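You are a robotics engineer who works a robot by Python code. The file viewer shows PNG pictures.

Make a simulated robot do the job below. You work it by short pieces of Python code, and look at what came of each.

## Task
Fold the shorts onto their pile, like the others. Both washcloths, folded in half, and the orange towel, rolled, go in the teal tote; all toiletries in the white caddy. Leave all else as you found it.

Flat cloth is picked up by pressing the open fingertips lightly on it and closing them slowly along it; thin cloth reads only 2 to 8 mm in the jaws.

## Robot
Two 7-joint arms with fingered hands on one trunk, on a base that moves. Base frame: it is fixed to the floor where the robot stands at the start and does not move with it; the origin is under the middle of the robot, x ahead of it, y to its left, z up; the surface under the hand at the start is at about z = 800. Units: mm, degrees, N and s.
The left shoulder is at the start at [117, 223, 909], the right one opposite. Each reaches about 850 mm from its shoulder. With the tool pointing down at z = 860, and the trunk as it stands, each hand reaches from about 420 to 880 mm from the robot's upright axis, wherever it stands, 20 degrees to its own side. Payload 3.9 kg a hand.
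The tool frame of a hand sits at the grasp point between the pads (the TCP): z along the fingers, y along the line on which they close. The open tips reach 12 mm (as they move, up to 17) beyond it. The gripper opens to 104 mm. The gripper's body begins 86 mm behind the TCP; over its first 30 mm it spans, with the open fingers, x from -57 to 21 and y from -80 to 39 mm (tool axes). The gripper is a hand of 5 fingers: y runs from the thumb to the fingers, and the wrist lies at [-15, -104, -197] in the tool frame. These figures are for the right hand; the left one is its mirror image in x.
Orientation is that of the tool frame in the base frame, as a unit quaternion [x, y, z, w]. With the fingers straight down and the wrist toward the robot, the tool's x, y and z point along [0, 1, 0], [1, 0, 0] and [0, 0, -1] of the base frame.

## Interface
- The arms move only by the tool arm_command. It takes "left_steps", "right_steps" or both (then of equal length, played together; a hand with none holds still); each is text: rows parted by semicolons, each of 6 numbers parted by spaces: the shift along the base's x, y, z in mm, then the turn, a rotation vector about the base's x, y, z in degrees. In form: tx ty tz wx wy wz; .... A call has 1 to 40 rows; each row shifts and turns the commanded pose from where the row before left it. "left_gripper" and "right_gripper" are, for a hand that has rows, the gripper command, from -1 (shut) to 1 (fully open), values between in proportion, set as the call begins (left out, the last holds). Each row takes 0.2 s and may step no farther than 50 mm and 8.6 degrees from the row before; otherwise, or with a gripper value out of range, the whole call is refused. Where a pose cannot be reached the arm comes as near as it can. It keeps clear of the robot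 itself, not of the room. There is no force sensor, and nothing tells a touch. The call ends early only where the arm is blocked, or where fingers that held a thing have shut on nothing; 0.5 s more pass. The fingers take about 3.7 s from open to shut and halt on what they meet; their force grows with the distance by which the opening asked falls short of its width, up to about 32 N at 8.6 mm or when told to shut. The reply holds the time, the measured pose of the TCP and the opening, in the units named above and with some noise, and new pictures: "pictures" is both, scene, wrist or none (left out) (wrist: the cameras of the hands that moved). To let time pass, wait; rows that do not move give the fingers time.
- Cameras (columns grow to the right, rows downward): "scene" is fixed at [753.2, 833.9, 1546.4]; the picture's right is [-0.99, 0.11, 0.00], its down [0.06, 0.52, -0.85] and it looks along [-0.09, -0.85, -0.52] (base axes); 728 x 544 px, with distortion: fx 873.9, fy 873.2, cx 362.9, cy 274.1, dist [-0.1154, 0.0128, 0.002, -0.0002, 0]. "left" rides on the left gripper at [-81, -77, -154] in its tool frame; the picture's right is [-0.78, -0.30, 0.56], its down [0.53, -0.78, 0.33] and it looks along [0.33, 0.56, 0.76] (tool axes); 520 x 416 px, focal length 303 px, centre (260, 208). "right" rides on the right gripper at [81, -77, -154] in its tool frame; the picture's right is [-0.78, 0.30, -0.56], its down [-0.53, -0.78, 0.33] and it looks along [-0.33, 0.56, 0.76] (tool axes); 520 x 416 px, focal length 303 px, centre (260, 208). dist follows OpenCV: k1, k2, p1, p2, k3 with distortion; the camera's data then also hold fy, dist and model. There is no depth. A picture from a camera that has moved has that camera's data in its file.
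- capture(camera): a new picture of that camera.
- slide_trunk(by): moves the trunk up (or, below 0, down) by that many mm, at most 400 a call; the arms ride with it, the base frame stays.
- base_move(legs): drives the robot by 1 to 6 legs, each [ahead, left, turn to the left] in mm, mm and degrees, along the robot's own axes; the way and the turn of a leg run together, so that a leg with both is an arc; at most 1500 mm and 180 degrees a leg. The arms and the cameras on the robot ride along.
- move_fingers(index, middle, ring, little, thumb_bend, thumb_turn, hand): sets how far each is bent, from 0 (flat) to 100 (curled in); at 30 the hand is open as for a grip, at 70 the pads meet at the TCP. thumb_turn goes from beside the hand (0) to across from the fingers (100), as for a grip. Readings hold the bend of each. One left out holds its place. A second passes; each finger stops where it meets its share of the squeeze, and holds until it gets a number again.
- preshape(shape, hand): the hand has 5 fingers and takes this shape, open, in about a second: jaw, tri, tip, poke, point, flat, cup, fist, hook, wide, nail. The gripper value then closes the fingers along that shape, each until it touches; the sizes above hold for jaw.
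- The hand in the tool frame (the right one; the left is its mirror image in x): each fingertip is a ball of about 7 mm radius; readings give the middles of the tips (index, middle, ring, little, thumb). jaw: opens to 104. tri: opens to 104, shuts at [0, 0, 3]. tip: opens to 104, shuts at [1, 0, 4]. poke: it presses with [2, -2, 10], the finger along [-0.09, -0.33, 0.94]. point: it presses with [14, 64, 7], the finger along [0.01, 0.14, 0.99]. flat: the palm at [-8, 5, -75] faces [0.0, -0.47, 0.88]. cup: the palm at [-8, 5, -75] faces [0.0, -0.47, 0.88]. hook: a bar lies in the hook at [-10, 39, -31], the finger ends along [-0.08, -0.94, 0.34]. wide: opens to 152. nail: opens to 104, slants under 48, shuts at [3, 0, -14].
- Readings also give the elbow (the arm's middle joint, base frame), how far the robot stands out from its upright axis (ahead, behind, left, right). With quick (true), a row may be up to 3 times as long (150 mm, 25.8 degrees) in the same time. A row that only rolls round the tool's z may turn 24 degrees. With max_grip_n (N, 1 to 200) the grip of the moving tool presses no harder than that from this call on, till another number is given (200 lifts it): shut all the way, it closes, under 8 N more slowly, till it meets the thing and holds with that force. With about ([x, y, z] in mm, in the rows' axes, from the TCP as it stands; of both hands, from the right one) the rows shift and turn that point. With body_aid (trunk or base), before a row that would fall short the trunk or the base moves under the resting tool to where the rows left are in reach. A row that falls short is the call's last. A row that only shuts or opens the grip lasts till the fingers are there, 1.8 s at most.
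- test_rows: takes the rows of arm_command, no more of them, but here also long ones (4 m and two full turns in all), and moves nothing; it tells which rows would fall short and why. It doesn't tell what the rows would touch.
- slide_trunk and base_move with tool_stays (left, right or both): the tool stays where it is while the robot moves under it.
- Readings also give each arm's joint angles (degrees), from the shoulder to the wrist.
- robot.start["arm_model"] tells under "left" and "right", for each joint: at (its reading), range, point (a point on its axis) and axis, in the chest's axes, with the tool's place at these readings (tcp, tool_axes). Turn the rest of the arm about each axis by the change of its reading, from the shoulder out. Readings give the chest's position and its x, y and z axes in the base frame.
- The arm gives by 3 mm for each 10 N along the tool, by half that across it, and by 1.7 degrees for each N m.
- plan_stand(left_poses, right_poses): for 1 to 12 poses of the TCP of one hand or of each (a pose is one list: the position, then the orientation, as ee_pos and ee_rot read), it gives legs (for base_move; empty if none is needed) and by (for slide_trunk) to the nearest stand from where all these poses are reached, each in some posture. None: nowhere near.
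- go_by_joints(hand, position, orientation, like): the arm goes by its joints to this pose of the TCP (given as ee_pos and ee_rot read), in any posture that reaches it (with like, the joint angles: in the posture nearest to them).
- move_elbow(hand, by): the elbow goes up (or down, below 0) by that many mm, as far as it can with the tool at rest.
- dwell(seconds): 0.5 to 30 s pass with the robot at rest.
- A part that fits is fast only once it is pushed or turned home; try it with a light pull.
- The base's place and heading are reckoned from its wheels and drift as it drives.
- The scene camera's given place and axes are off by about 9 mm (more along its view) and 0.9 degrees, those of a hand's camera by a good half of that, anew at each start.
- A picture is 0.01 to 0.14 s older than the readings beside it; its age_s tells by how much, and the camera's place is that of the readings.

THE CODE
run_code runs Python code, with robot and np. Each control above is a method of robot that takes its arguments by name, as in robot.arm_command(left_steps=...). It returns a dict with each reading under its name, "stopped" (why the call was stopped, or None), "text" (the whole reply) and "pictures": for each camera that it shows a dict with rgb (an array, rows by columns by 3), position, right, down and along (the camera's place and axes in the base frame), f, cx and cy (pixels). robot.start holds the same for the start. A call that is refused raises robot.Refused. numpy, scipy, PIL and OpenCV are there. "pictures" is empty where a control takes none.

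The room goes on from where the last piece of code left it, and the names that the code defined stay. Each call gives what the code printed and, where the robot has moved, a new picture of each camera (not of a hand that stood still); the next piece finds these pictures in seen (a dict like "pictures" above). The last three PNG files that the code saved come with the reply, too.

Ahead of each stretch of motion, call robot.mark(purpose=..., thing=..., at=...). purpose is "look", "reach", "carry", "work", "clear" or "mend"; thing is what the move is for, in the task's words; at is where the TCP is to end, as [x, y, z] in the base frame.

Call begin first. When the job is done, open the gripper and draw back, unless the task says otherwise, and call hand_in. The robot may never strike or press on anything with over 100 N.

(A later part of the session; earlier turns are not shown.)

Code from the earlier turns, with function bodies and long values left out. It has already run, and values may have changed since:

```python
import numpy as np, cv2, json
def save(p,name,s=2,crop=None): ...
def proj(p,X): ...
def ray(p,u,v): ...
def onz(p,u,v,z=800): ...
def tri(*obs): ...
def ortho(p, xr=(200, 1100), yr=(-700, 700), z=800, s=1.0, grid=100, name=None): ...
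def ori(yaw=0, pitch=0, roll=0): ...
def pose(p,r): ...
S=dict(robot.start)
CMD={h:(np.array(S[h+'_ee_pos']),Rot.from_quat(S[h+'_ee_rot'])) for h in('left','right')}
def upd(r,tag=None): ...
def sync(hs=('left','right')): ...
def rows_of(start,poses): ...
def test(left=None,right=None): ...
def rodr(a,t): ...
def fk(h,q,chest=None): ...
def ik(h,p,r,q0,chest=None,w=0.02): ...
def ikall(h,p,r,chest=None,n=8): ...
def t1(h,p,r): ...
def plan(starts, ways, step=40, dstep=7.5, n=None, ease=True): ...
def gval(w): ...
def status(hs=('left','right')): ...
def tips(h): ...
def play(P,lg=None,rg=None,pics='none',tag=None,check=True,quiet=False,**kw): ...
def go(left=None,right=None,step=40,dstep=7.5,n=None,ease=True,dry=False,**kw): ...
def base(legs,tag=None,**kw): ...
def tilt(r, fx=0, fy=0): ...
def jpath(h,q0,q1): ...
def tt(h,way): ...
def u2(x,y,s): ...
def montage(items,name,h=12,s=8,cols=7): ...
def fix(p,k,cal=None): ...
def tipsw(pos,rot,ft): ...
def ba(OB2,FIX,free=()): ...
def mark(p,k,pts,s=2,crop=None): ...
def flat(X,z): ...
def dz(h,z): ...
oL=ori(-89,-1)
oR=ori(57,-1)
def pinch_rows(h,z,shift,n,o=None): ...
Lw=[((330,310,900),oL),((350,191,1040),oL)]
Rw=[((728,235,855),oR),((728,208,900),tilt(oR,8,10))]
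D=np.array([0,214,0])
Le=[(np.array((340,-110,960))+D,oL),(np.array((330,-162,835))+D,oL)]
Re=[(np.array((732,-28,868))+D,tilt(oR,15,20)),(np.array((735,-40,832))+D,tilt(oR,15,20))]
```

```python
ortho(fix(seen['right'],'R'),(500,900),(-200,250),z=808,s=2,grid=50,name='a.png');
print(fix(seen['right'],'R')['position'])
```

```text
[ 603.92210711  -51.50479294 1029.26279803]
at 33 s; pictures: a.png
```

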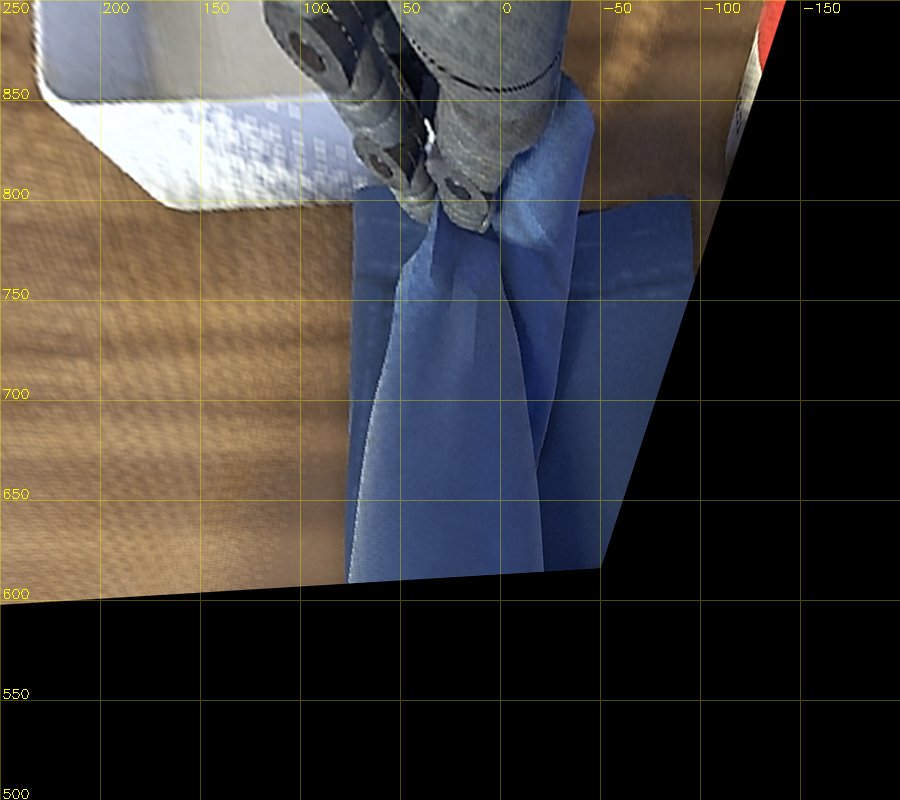

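```python
oR2=tilt(oR,12,12);oR3=tilt(oR,15,25)
Lw=[((345,72,1060),oL)];Rw=[((728,96,950),oR2)]
Le=[((332,-158,835),oL)];Re=[((735,-32,835),oR3)]
test(Lw+Le,Rw+Re)
robot.mark(purpose='mend',thing='shorts',at=[345,72,1060])
r=go(left=Lw,right=Rw,step=25,pics='both')
ortho(fix(r['pictures']['scene'],'S'),(250,900),(-350,250),z=808,s=1.6,grid=50,name='b.png');
```

```text
every row is in reach
left fingertips at the last pose, as now bent (base frame): [[325.0, -163.0, 830.0], [338.0, -162.0, 831.0], [360.0, -157.0, 835.0], [375.0, -159.0, 847.0], [331.0, -149.0, 831.0]]
right fingertips at the last pose, as now bent (base frame): [[732.0, -22.0, 834.0], [749.0, -35.0, 834.0], [758.0, -47.0, 835.0], [768.0, -58.0, 846.0], [733.0, -34.0, 830.0]]
t 36.6 rows 6
left [ 345.1   73.7 1059.4] err [ 0.1  1.7 -0.6] [-0.1  0.2 -0.1] w 0.0 bend [68.0, 70.0, 72.0, 72.0, 70.0, 100.0] q [149, 32, -64, 101, 136, -86, 1] elb [340.0, 423.0, 1088.0]
right [727.9  96.8 950.5] err [-0.1  0.8  0.5] [ 0.2 -0.1  0.1] w 0.0 bend [67.0, 71.0, 72.0, 72.0, 70.0, 100.0] q [129, 10, -78, 53, 102, -59, -14] elb [431.0, -222.0, 1004.0]
at 38 s; pictures: scene, right, left, b.png
```

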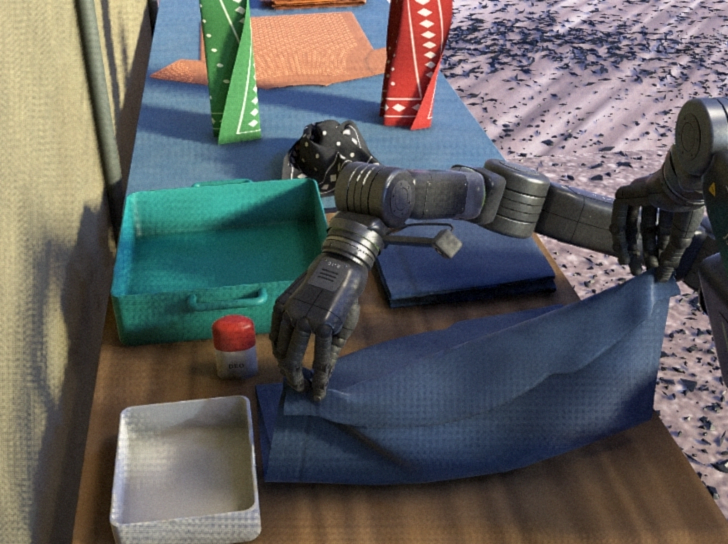

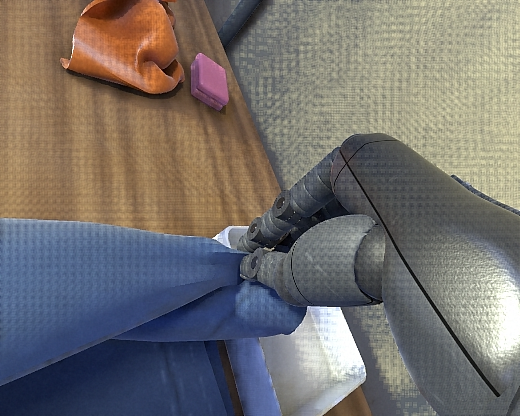

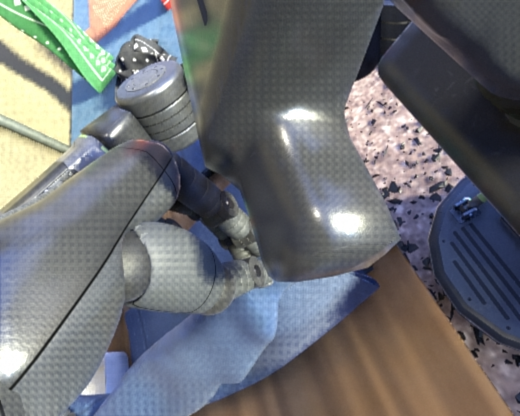

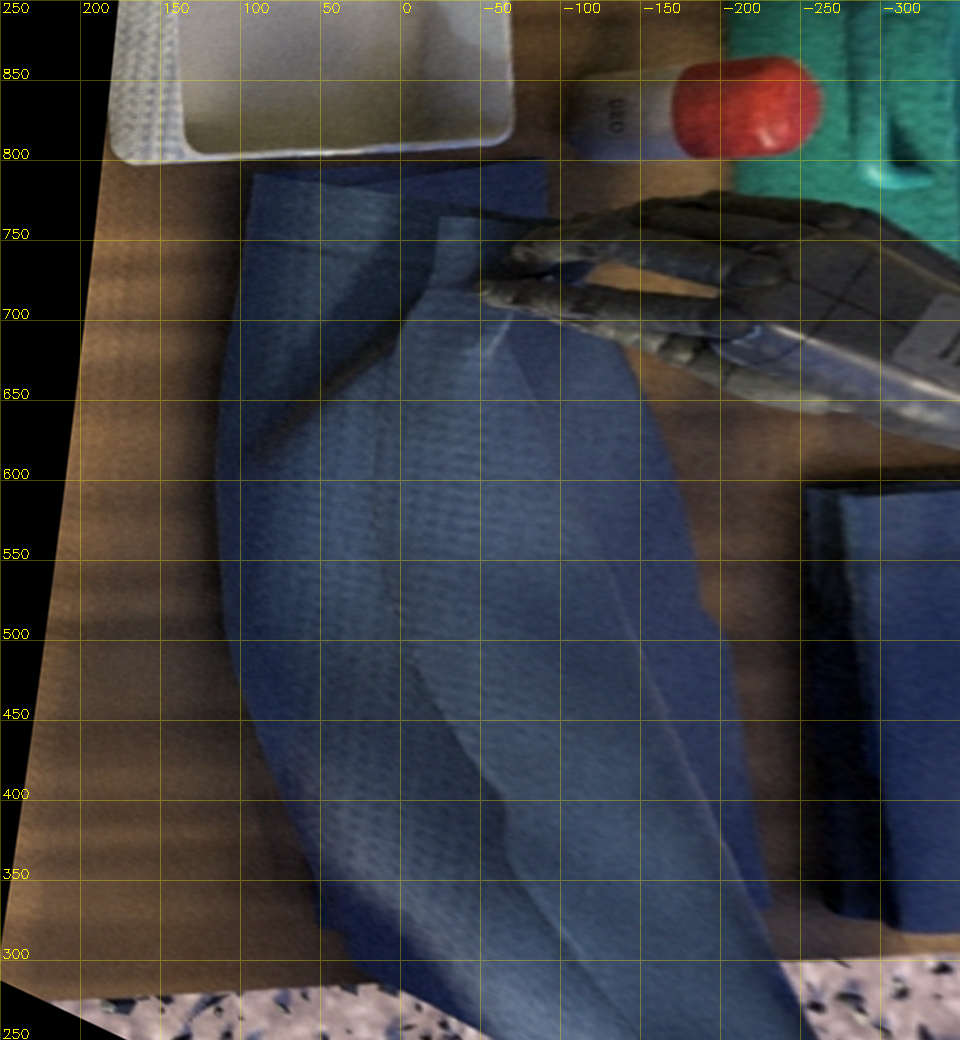

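```python
robot.mark(purpose='work',thing='shorts',at=[333,-150,840])
r=go(left=[((340,52,1030),oL),((333,-150,840),oL)],right=[((728,88,928),oR2),((734,-24,835),oR3)],step=24,pics='both')
ortho(fix(r['pictures']['scene'],'S'),(250,900),(-350,250),z=810,s=1.6,grid=50,name='b.png');
save(r['pictures']['scene'],'a.png',3,(230,200,700,500))
```

```text
t 42.7 rows 15
left [ 333.1 -149.3  839.9] err [ 0.1  0.7 -0.1] [ 0.   0.1 -0.1] w 0.0 bend [68.0, 70.0, 72.0, 72.0, 70.0, 100.0] q [140, 1, -87, 107, 104, -50, 22] elb [408.0, 249.0, 1060.0]
right [734.  -23.8 835.1] err [0.  0.2 0.1] [-0.2  0.3 -0.1] w 0.0 bend [67.0, 71.0, 72.0, 72.0, 70.0, 100.0] q [108, 35, -72, 74, 109, -43, -27] elb [401.0, -353.0, 895.0]
at 43 s; pictures: scene, right, left, b.png, a.png
```

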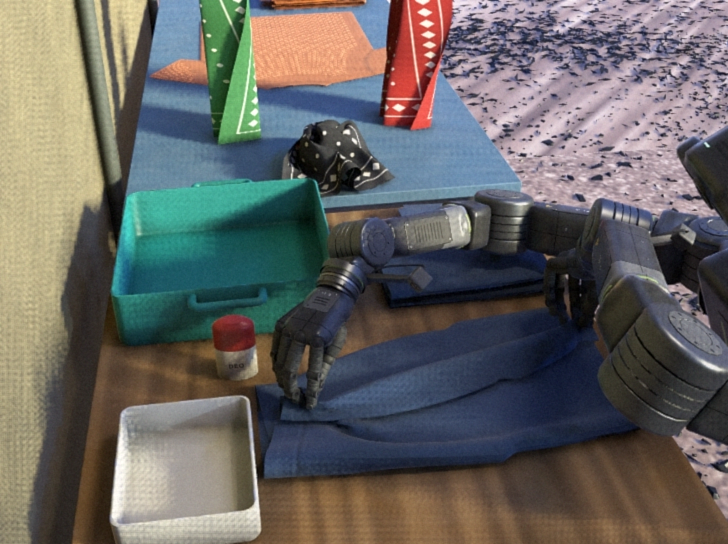

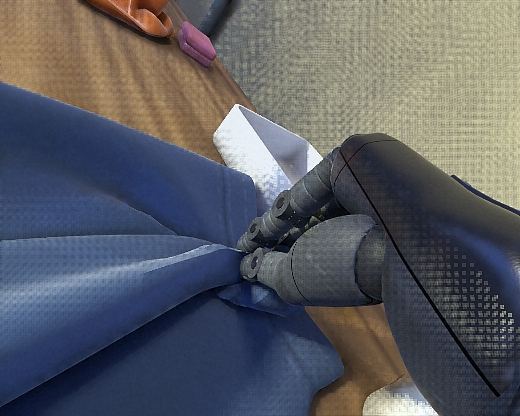

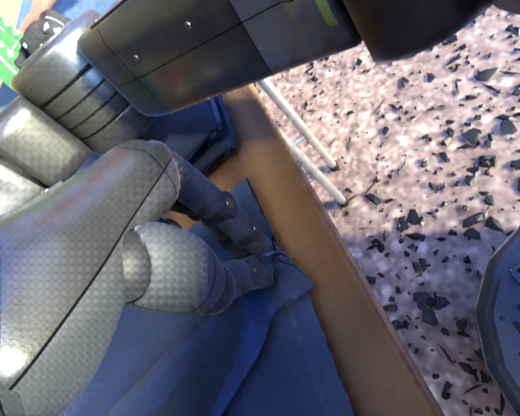

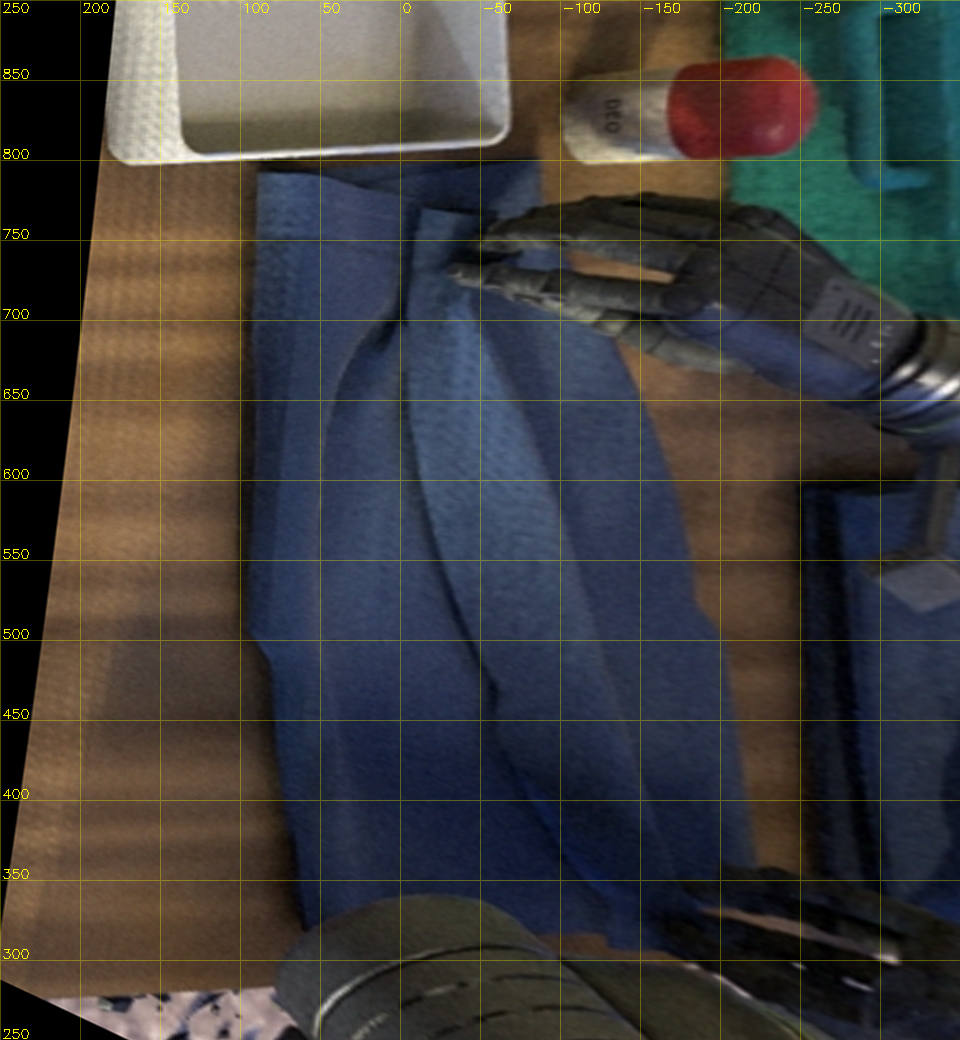

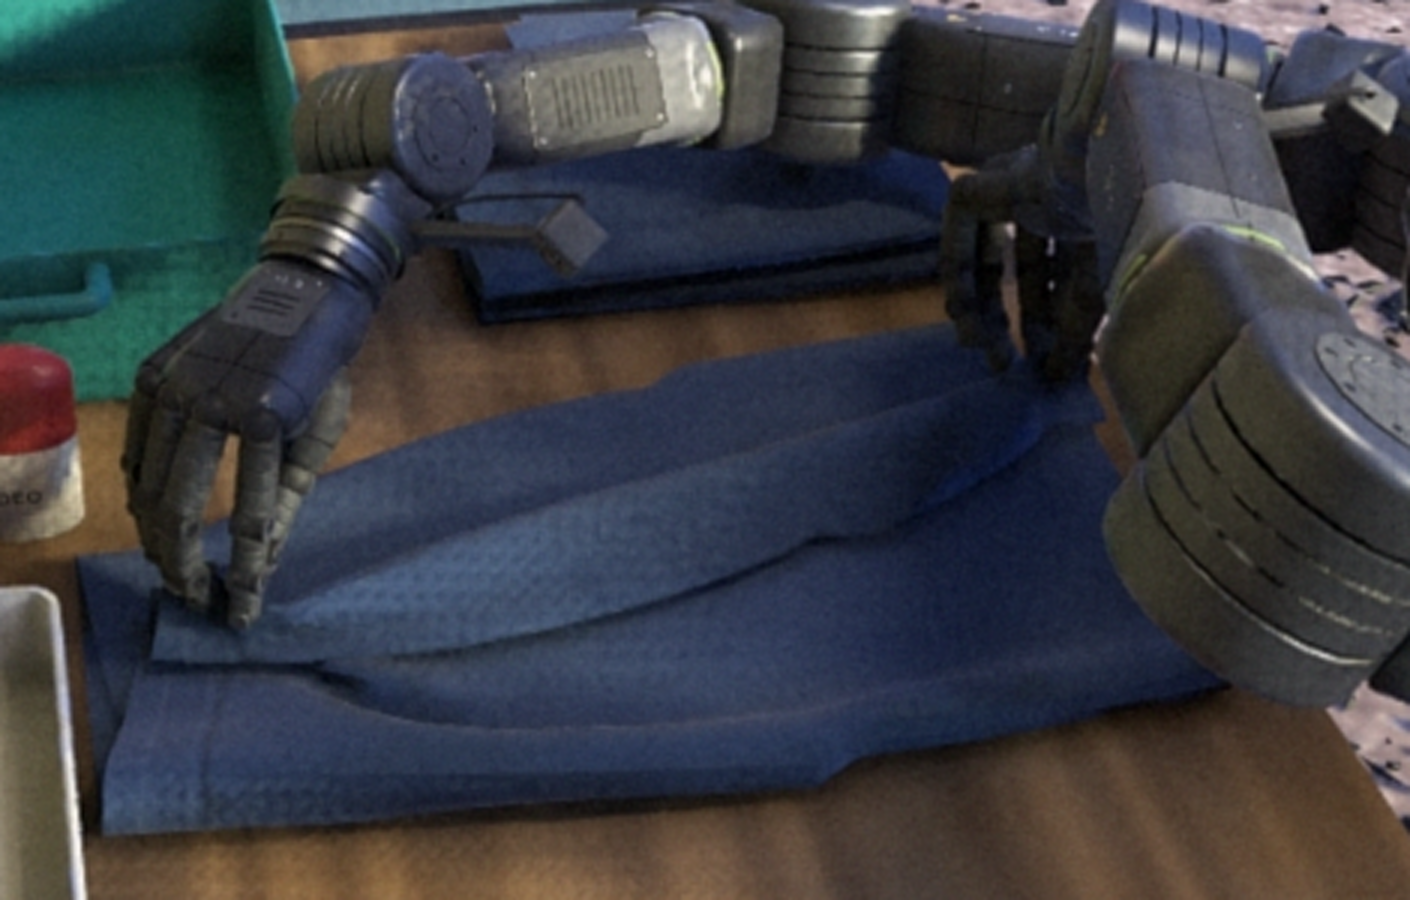

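```python
oRs=tilt(oR,3,-3);oLs=tilt(oL,0,-12)
r=go(left=[((333,-166,826),oLs)],right=[((738,-38,826),oRs)],step=20,dstep=6)
def lin(h,p,o,n): return plan(CMD,{h:[(p,o)]},n=n,ease=False)[h]
def seq(h,items):
    st=dict(CMD);out=[]
    for p,o,n in items:
        out+=plan(st,{h:[(p,o)]},n=n,ease=False)[h];st[h]=out[-1]
    return out
P={'left':seq('left',[((333,-175,822),oLs,4),((333,-222,819),oLs,4),((333,-228,870),oLs,2)]),
   'right':seq('right',[((738,-46,822),oRs,4),((738,-98,819),oRs,4),((725,-102,875),oRs,2)])}
r=play(P,lg=20,rg=20,pics='both')
save(r['pictures']['scene'],'a.png',3,(230,200,700,500))
```

```text
t 44.4 rows 7
left [ 333.6 -164.3  826.4] err [0.6 1.7 0.4] [-0.  -0.  -0.1] w 0.0 bend [68.0, 70.0, 72.0, 72.0, 70.0, 100.0] q [137, 4, -92, 114, 89, -36, 32] elb [416.0, 268.0, 1044.0]
right [737.7 -36.8 826.7] err [-0.3  1.2  0.7] [0.  0.1 0.3] w 0.0 bend [67.0, 71.0, 72.0, 72.0, 70.0, 100.0] q [122, 20, -84, 54, 102, -69, -24] elb [430.0, -275.0, 964.0]
NOT RUN: left hand would fall short: row 7, 8, 9, 10 (row 7: the arm would meet the other arm; short by 6.0 mm and 0.0 degrees; the last pose is in reach with the trunk moved by 50.0 mm; with body_aid the robot looks for a place from which the rows are in reach)
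left fingertips at the last pose, as now bent (base frame): [[326.0, -234.0, 866.0], [339.0, -233.0, 867.0], [361.0, -227.0, 870.0], [376.0, -226.0, 882.0], [332.0, -220.0, 864.0]]
right fingertips at the last pose, as now bent (base frame): [[722.0, -93.0, 870.0], [739.0, -106.0, 872.0], [748.0, -117.0, 878.0], [760.0, -123.0, 890.0], [723.0, -105.0, 873.0]]
Traceback (most recent call last):
  File "code30", line 11, in <module>
    r=play(P,lg=20,rg=20,pics='both')
  File "code6", line 41, in play
    if 'short' in t: print('NOT RUN:',t); raise RuntimeError('short')
                                          ^^^^^^^^^^^^^^^^^^^^^^^^^^^
RuntimeError: short
at 44 s; pictures: scene, right, left
```

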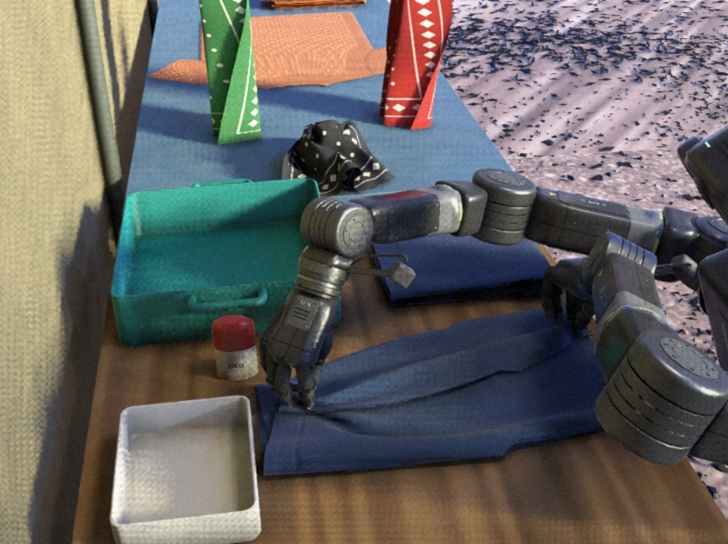

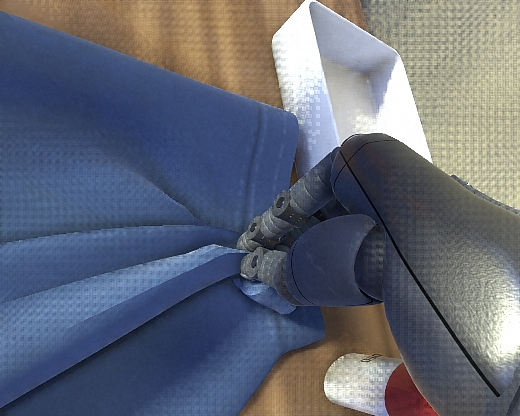

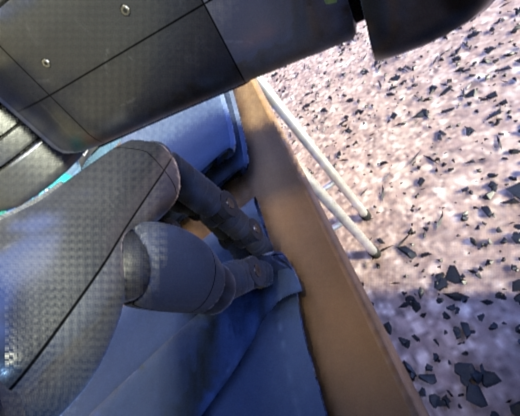

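```python
P={'right':seq('right',[((738,-46,822),oRs,4),((738,-98,819),oRs,4),((720,-102,860),oRs,1),((650,-120,915),oRs,2)])}
r=play(P,rg=20,pics='both')
save(r['pictures']['scene'],'a.png',3,(230,200,700,500))
```

```text
t 47.5 rows 11
right [ 649.8 -119.4  915.5] err [-0.2  0.6  0.5] [ 0.1 -0.   0.1] w 21.2 bend [63.0, 63.0, 62.0, 63.0, 62.0, 100.0] q [132, 39, -82, 77, 107, -78, -16] elb [373.0, -371.0, 1000.0]
at 48 s; pictures: scene, right, a.png
```

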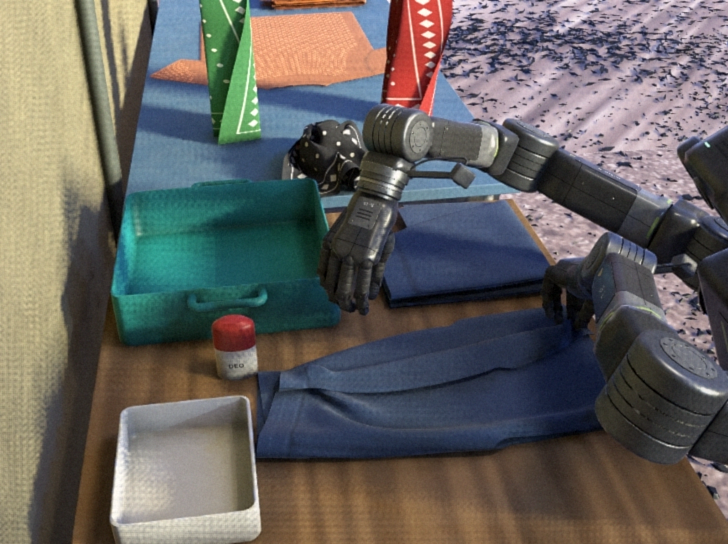

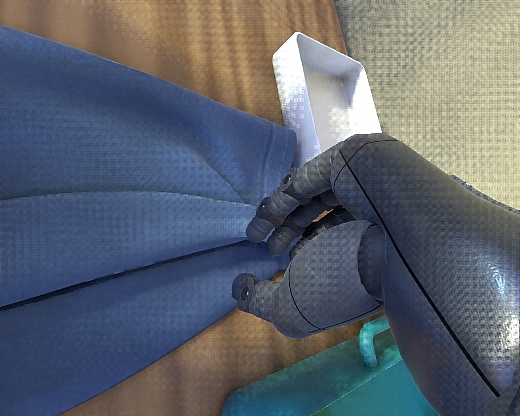

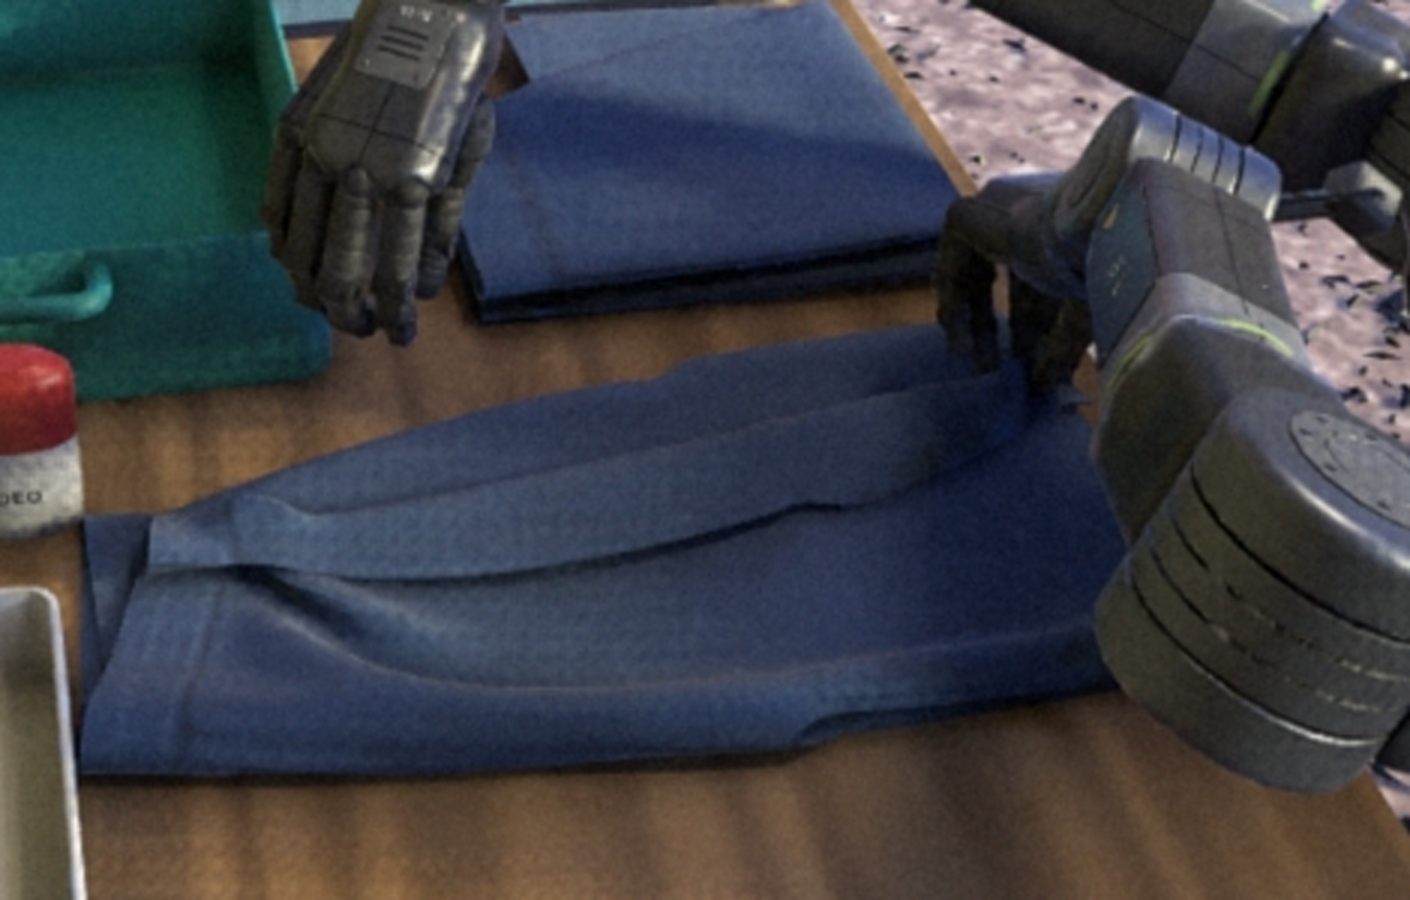

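```python
ortho(fix(r['pictures']['scene'],'S'),(250,900),(-350,250),z=810,s=1.6,grid=50,name='b.png');
ortho(fix(r['pictures']['right'],'R'),(450,900),(-300,200),z=810,s=2,grid=50,name='a.png');
save(r['pictures']['right'],'c.png',3,(0,80,340,400))
```

```text
at 48 s; pictures: b.png, a.png, c.png
```

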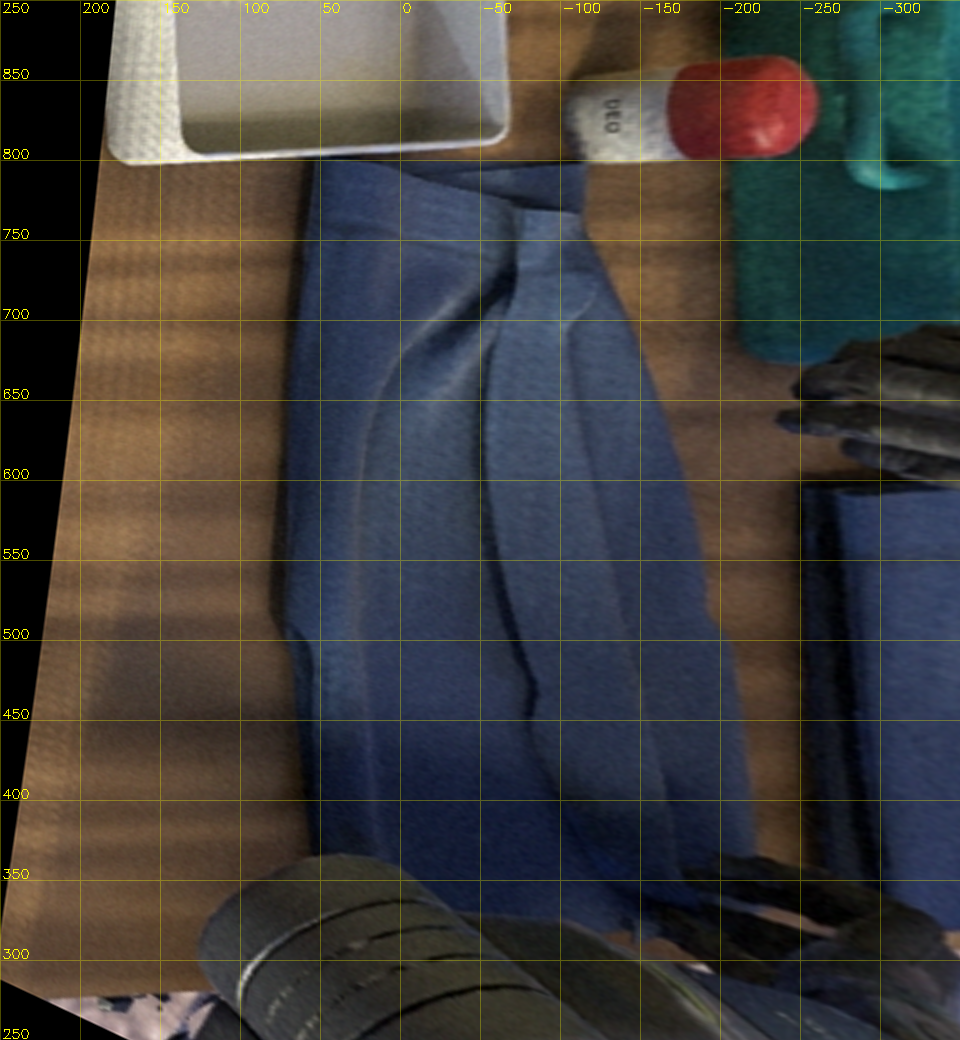

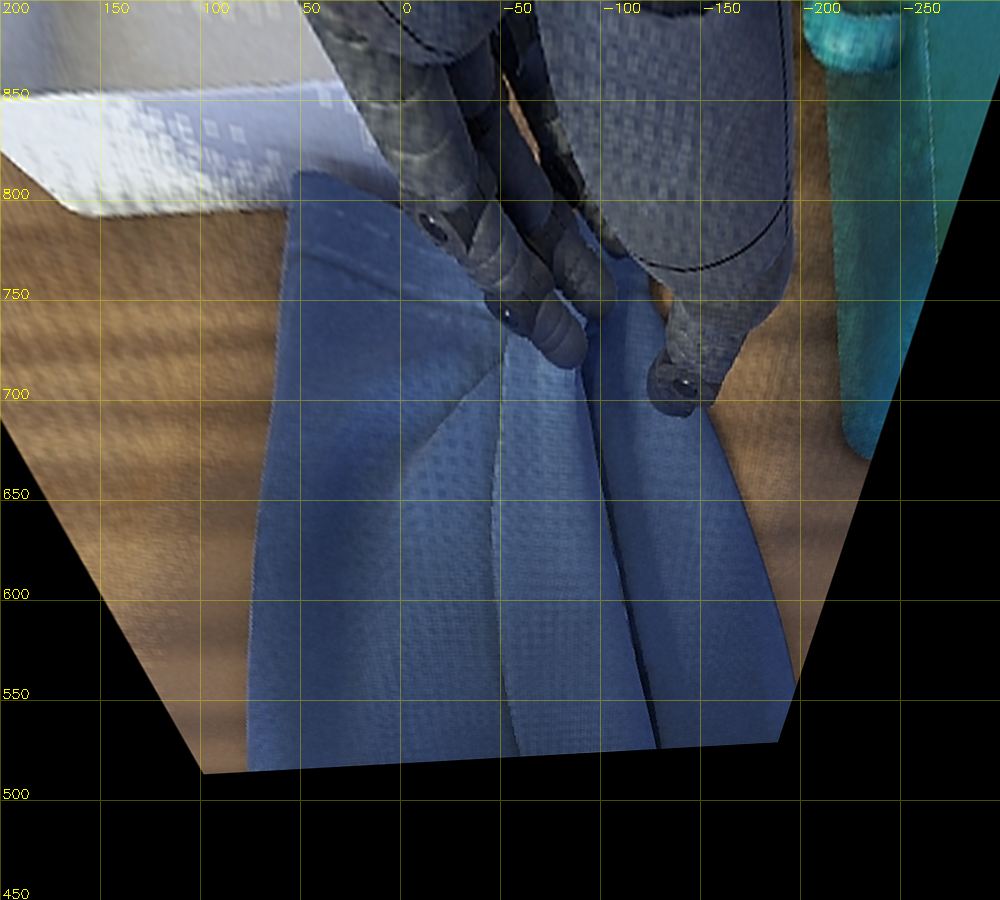

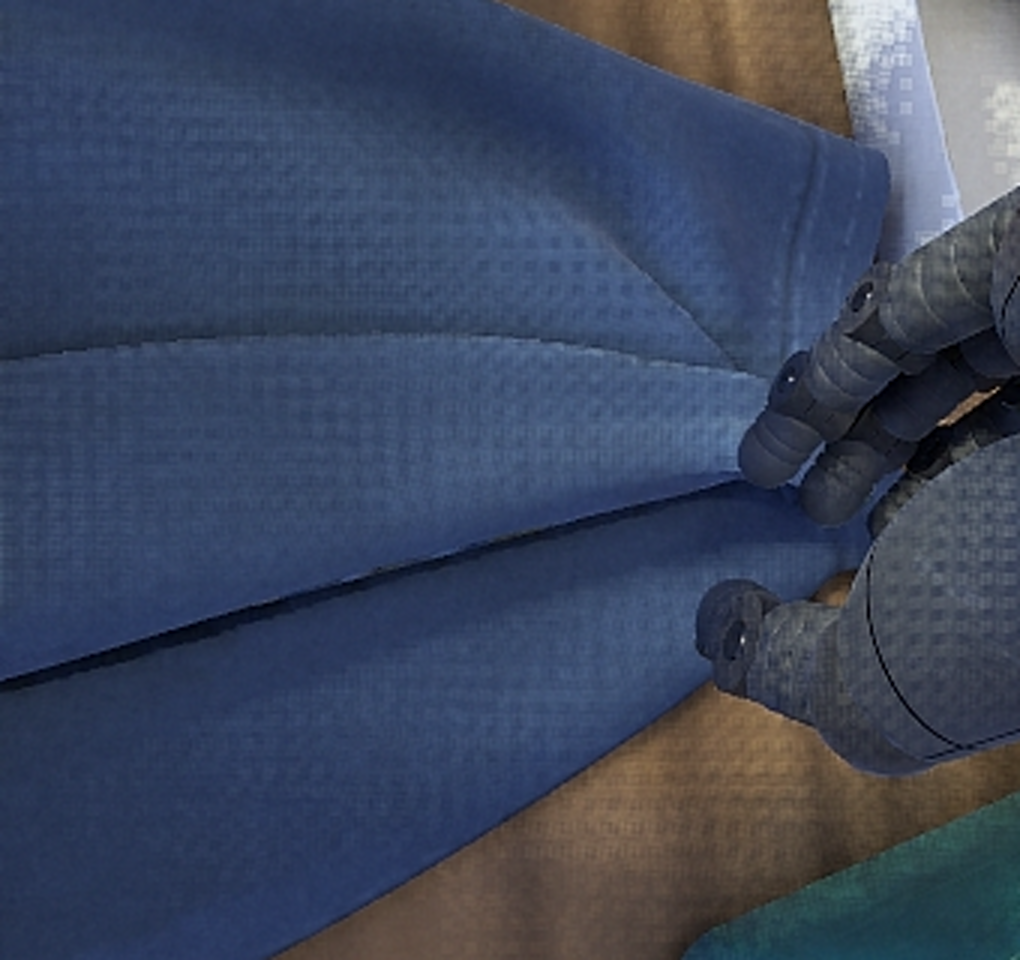

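```python
robot.mark(purpose='clear',thing='shorts',at=[345,-150,890])
P={'left':seq('left',[((333,-170,830),oLs,4),((338,-168,865),oLs,1),((400,-120,900),oLs,2)])}
r=play(P,lg=24,pics='none')
def zfor(h,o,surf,ft=None):
    ft=np.array(ft if ft is not None else S[h+'_fingertips'],float)
    return surf+7-o.apply(ft)[:,2].min()
oLp=tilt(ori(-50),18,0);oRp=ori(55)
robot.mark(purpose='mend',thing='shorts',at=[735,-5,820])
r=go(left=[((600,-30,905),tilt(ori(-60),10,0)),((728,0,870),oLp)],right=[((665,-130,890),oRp),((675,-136,860),oRp)],lg=0,rg=0,pics='both')
print(S['left_fingertips'],S['right_fingertips'])
ortho(fix(r['pictures']['scene'],'S'),(250,900),(-350,250),z=810,s=1.6,grid=50,name='b.png');
ortho(fix(r['pictures']['right'],'R'),(450,900),(-300,200),z=808,s=2,grid=50,name='a.png');
ortho(fix(r['pictures']['left'],'L'),(450,900),(-300,200),z=808,s=2,grid=50,name='c.png');
```

```text
t 49.4 rows 7
left [ 400.1 -119.7  900.5] err [0.1 0.3 0.5] [-0.1  0.1 -0.2] w 23.2 bend [61.0, 61.0, 61.0, 61.0, 61.0, 100.0] q [135, 13, -81, 105, 109, -49, 7] elb [416.0, 322.0, 1030.0]
t 52.1 rows 10
left [7.285e+02 5.000e-01 8.698e+02] err [ 0.5  0.5 -0.2] [ 0.2 -0.1  0.2] w 0.0 bend [68.0, 71.0, 71.0, 71.0, 73.0, 100.0] q [132, 14, -98, 70, 90, -47, 7] elb [421.0, 326.0, 1015.0]
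right [ 674.4 -135.6  860.8] err [-0.6  0.4  0.8] [-0.1  0.  -0. ] w 0.0 bend [70.0, 71.0, 71.0, 71.0, 71.0, 100.0] q [125, 40, -82, 74, 107, -73, -19] elb [377.0, -379.0, 966.0]
[[-8.0, 4.4, 5.6], [12.1, 2.5, 3.7], [27.4, 4.2, -0.4], [43.6, 5.3, -11.6], [1.4, -1.9, -0.1]] [[7.4, 5.1, 3.9], [-11.4, 3.1, 4.0], [-27.9, 4.2, 1.0], [-42.5, 6.4, -12.4], [-0.5, -4.0, 2.2]]
at 52 s; pictures: scene, right, left, b.png, a.png, c.png
```

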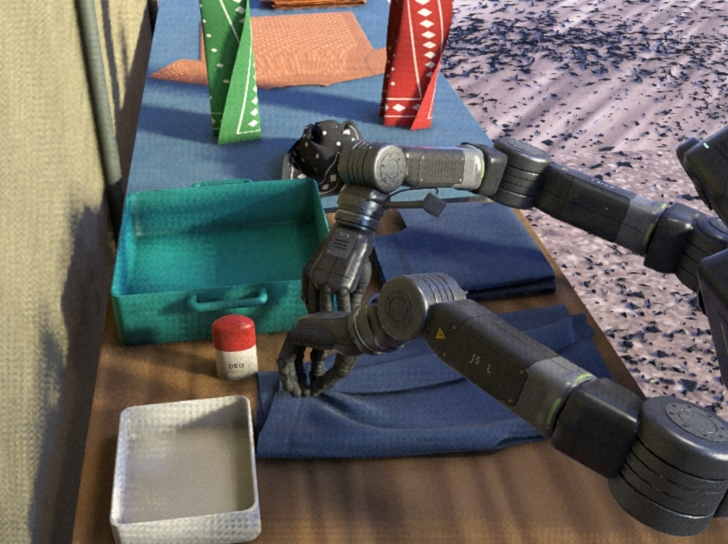

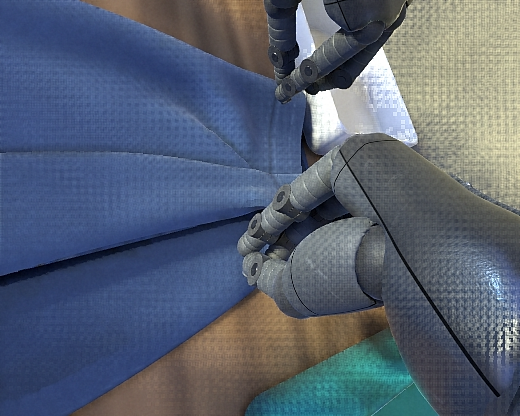

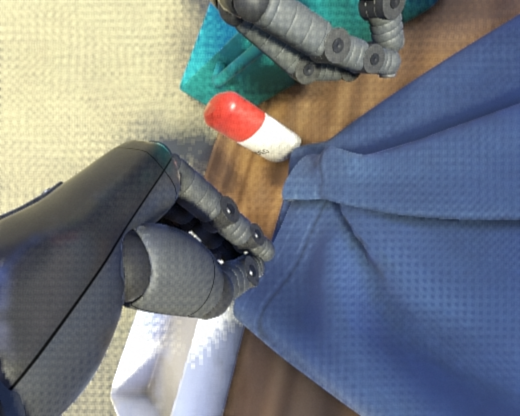

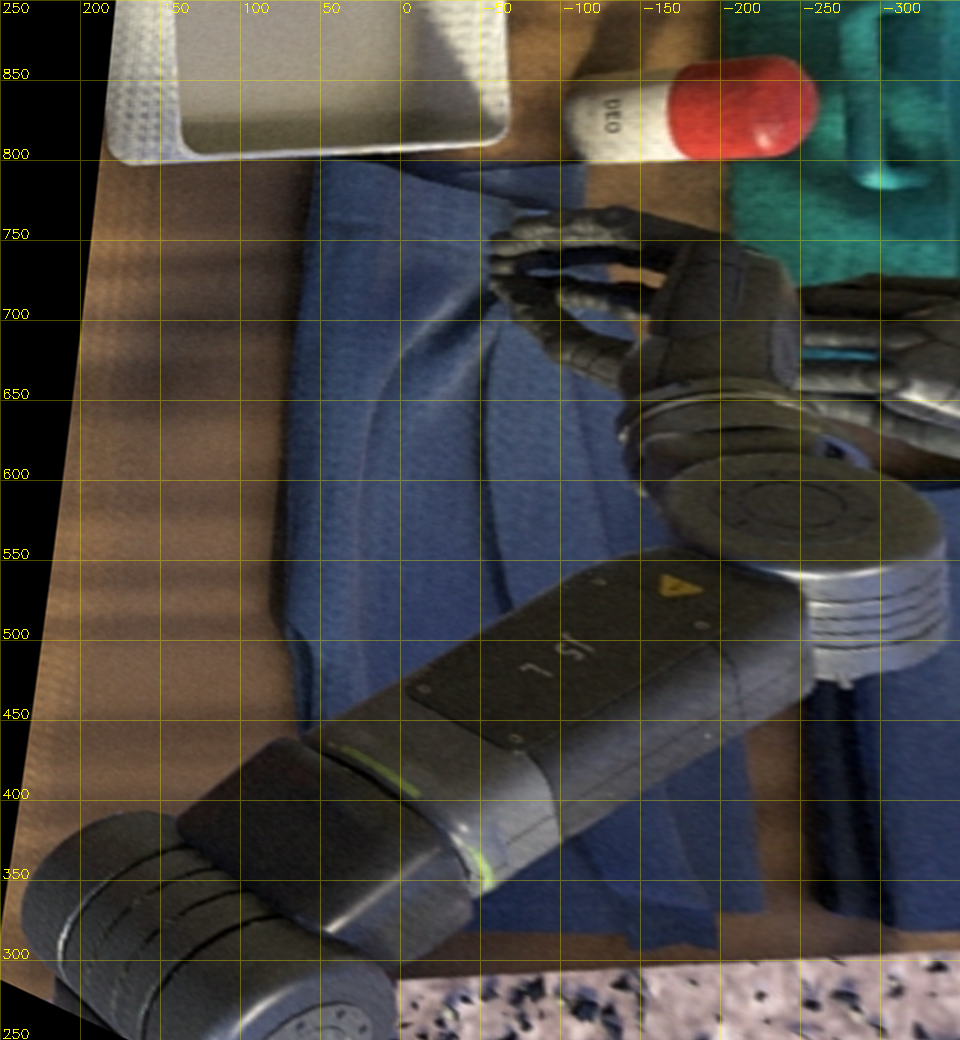

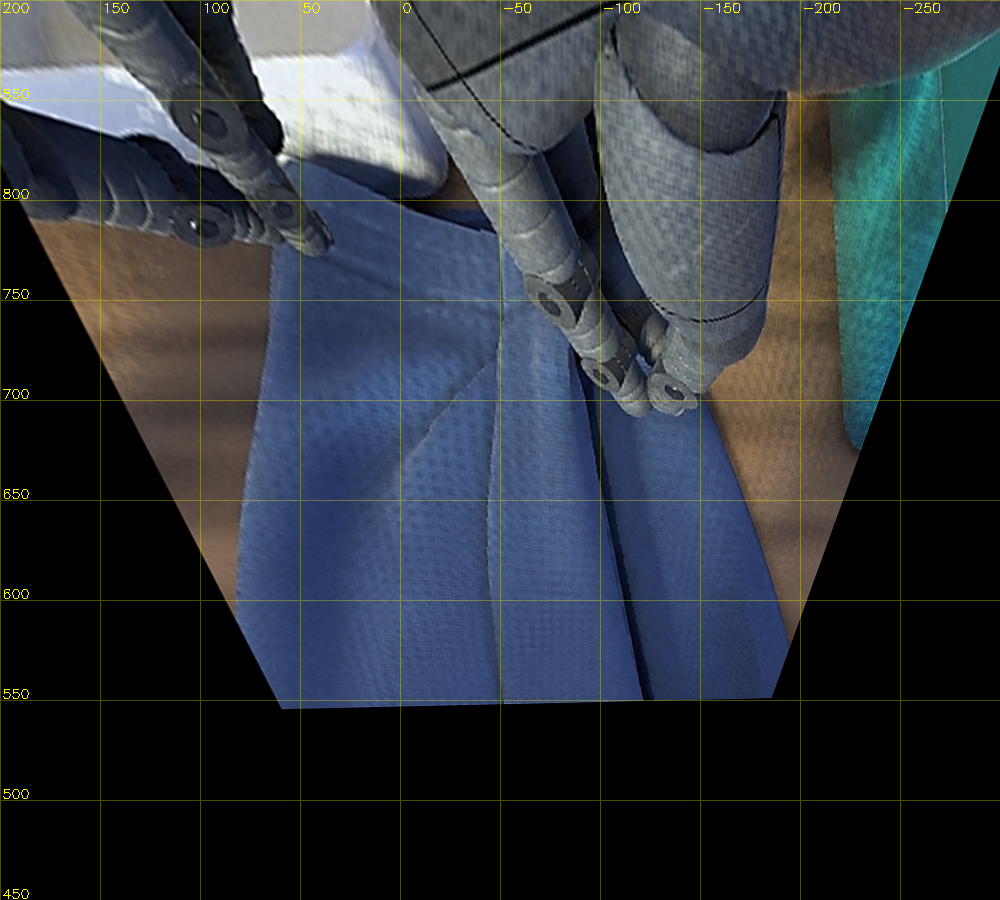

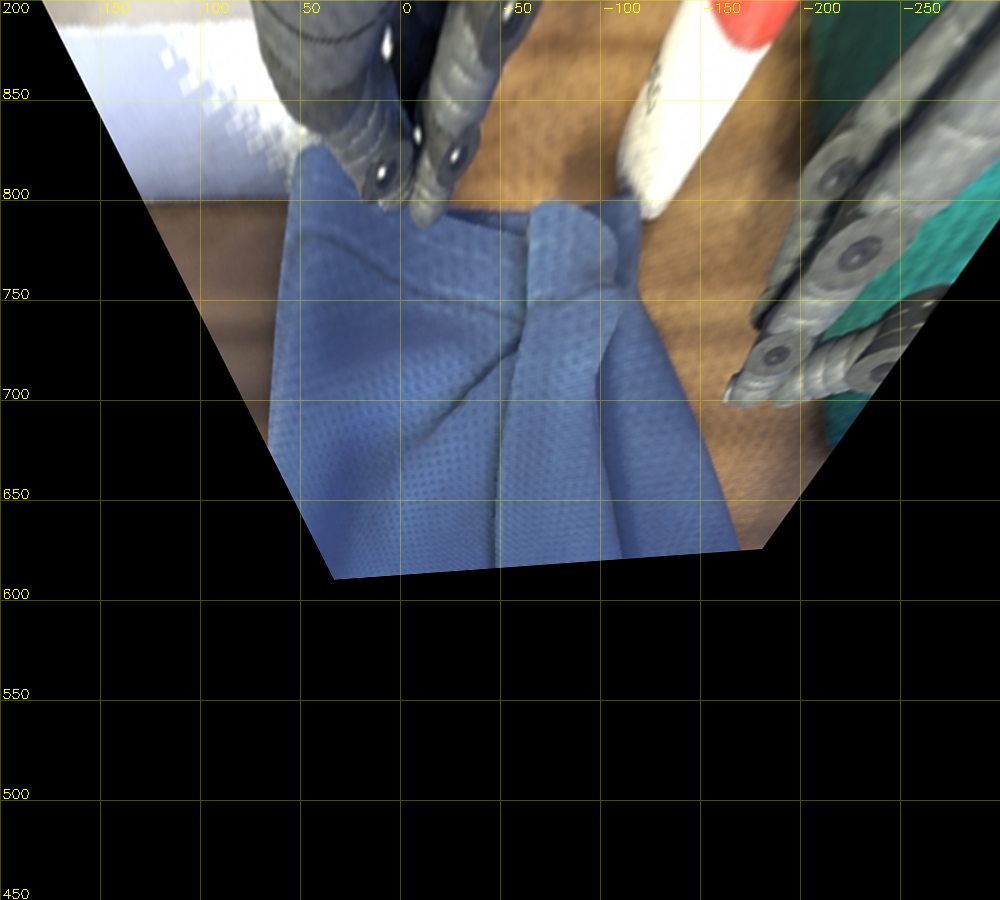

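```python
np.set_printoptions(suppress=True)
zl=zfor('left',oLp,807);zr=zfor('right',oRp,803.5);print(zl,zr)
r=go(left=[((736,-12,zl+8),oLp),((736,-12,zl-1),oLp)],right=[((678,-133,zr+8),oRp),((678,-133,zr-2.5),oRp)],step=18)
```

```text
820.345700403481 814.5
t 53.8 rows 5
left [735.9 -11.5 818.8] err [-0.1  0.5 -0.5] [ 0.2 -0.2  0.1] w 0.0 bend [72.0, 71.0, 72.0, 72.0, 79.0, 100.0] q [128, 12, -101, 70, 85, -42, 11] elb [429.0, 316.0, 994.0]
right [ 678.1 -132.5  813.4] err [0.1 0.5 1.4] [-0.1  0.  -0. ] w 0.0 bend [71.0, 71.0, 72.0, 72.0, 74.0, 100.0] q [120, 42, -84, 77, 105, -68, -20] elb [377.0, -384.0, 946.0]
at 54 s; pictures: scene, right, left
```

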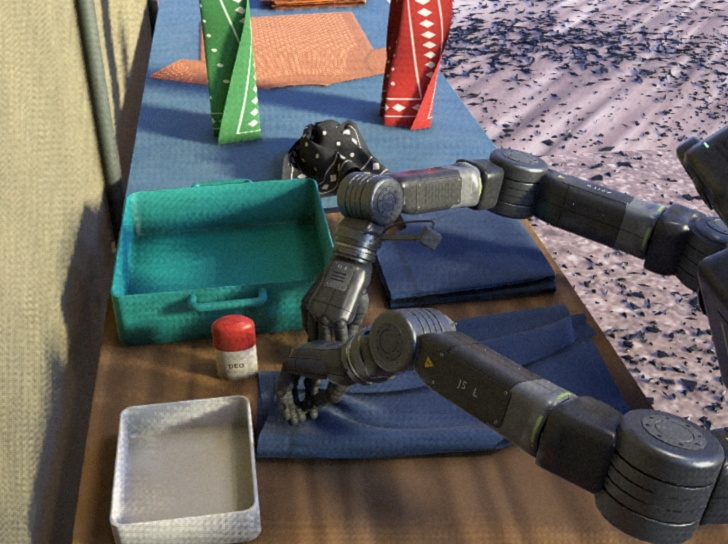

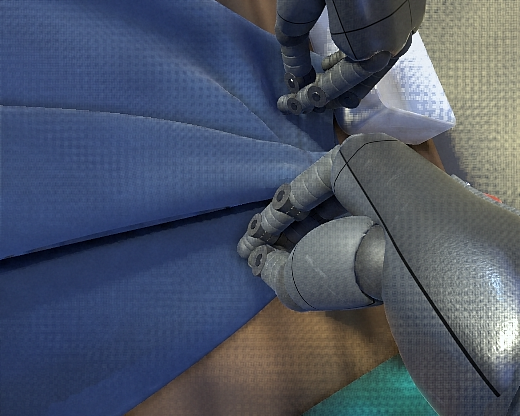

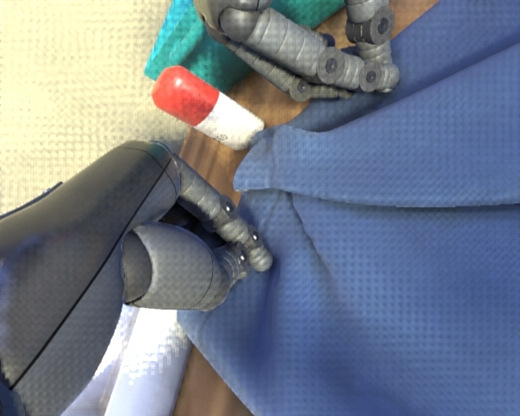

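```python
print(S['left_fingertips'])
P={'left':seq('left',[((736,-12,817),oLp,1),((736,34,817),oLp,5)])}
r=play(P,pics='both')
c=robot.capture(camera='right')['pictures']['right']
ortho(fix(r['pictures']['scene'],'S'),(250,900),(-350,250),z=810,s=1.6,grid=50,name='b.png');
ortho(fix(c,'R'),(450,900),(-300,200),z=808,s=2,grid=50,name='a.png');
ortho(fix(r['pictures']['left'],'L'),(450,900),(-300,200),z=808,s=2,grid=50,name='c.png');
```

```text
[[-4.6, -2.2, 1.7], [12.4, 2.7, 3.2], [28.0, -0.1, -0.1], [43.0, 2.4, -12.0], [3.4, 8.5, -3.2]]
t 55.5 rows 6
left [736.3  34.8 816.2] err [ 0.3  0.8 -0.8] [ 0.1 -0.1  0. ] w 0.0 bend [72.0, 71.0, 72.0, 72.0, 77.0, 100.0] q [128, 20, -100, 75, 86, -42, 7] elb [422.0, 356.0, 988.0]
at 56 s; pictures: scene, left, b.png, a.png, c.png
```

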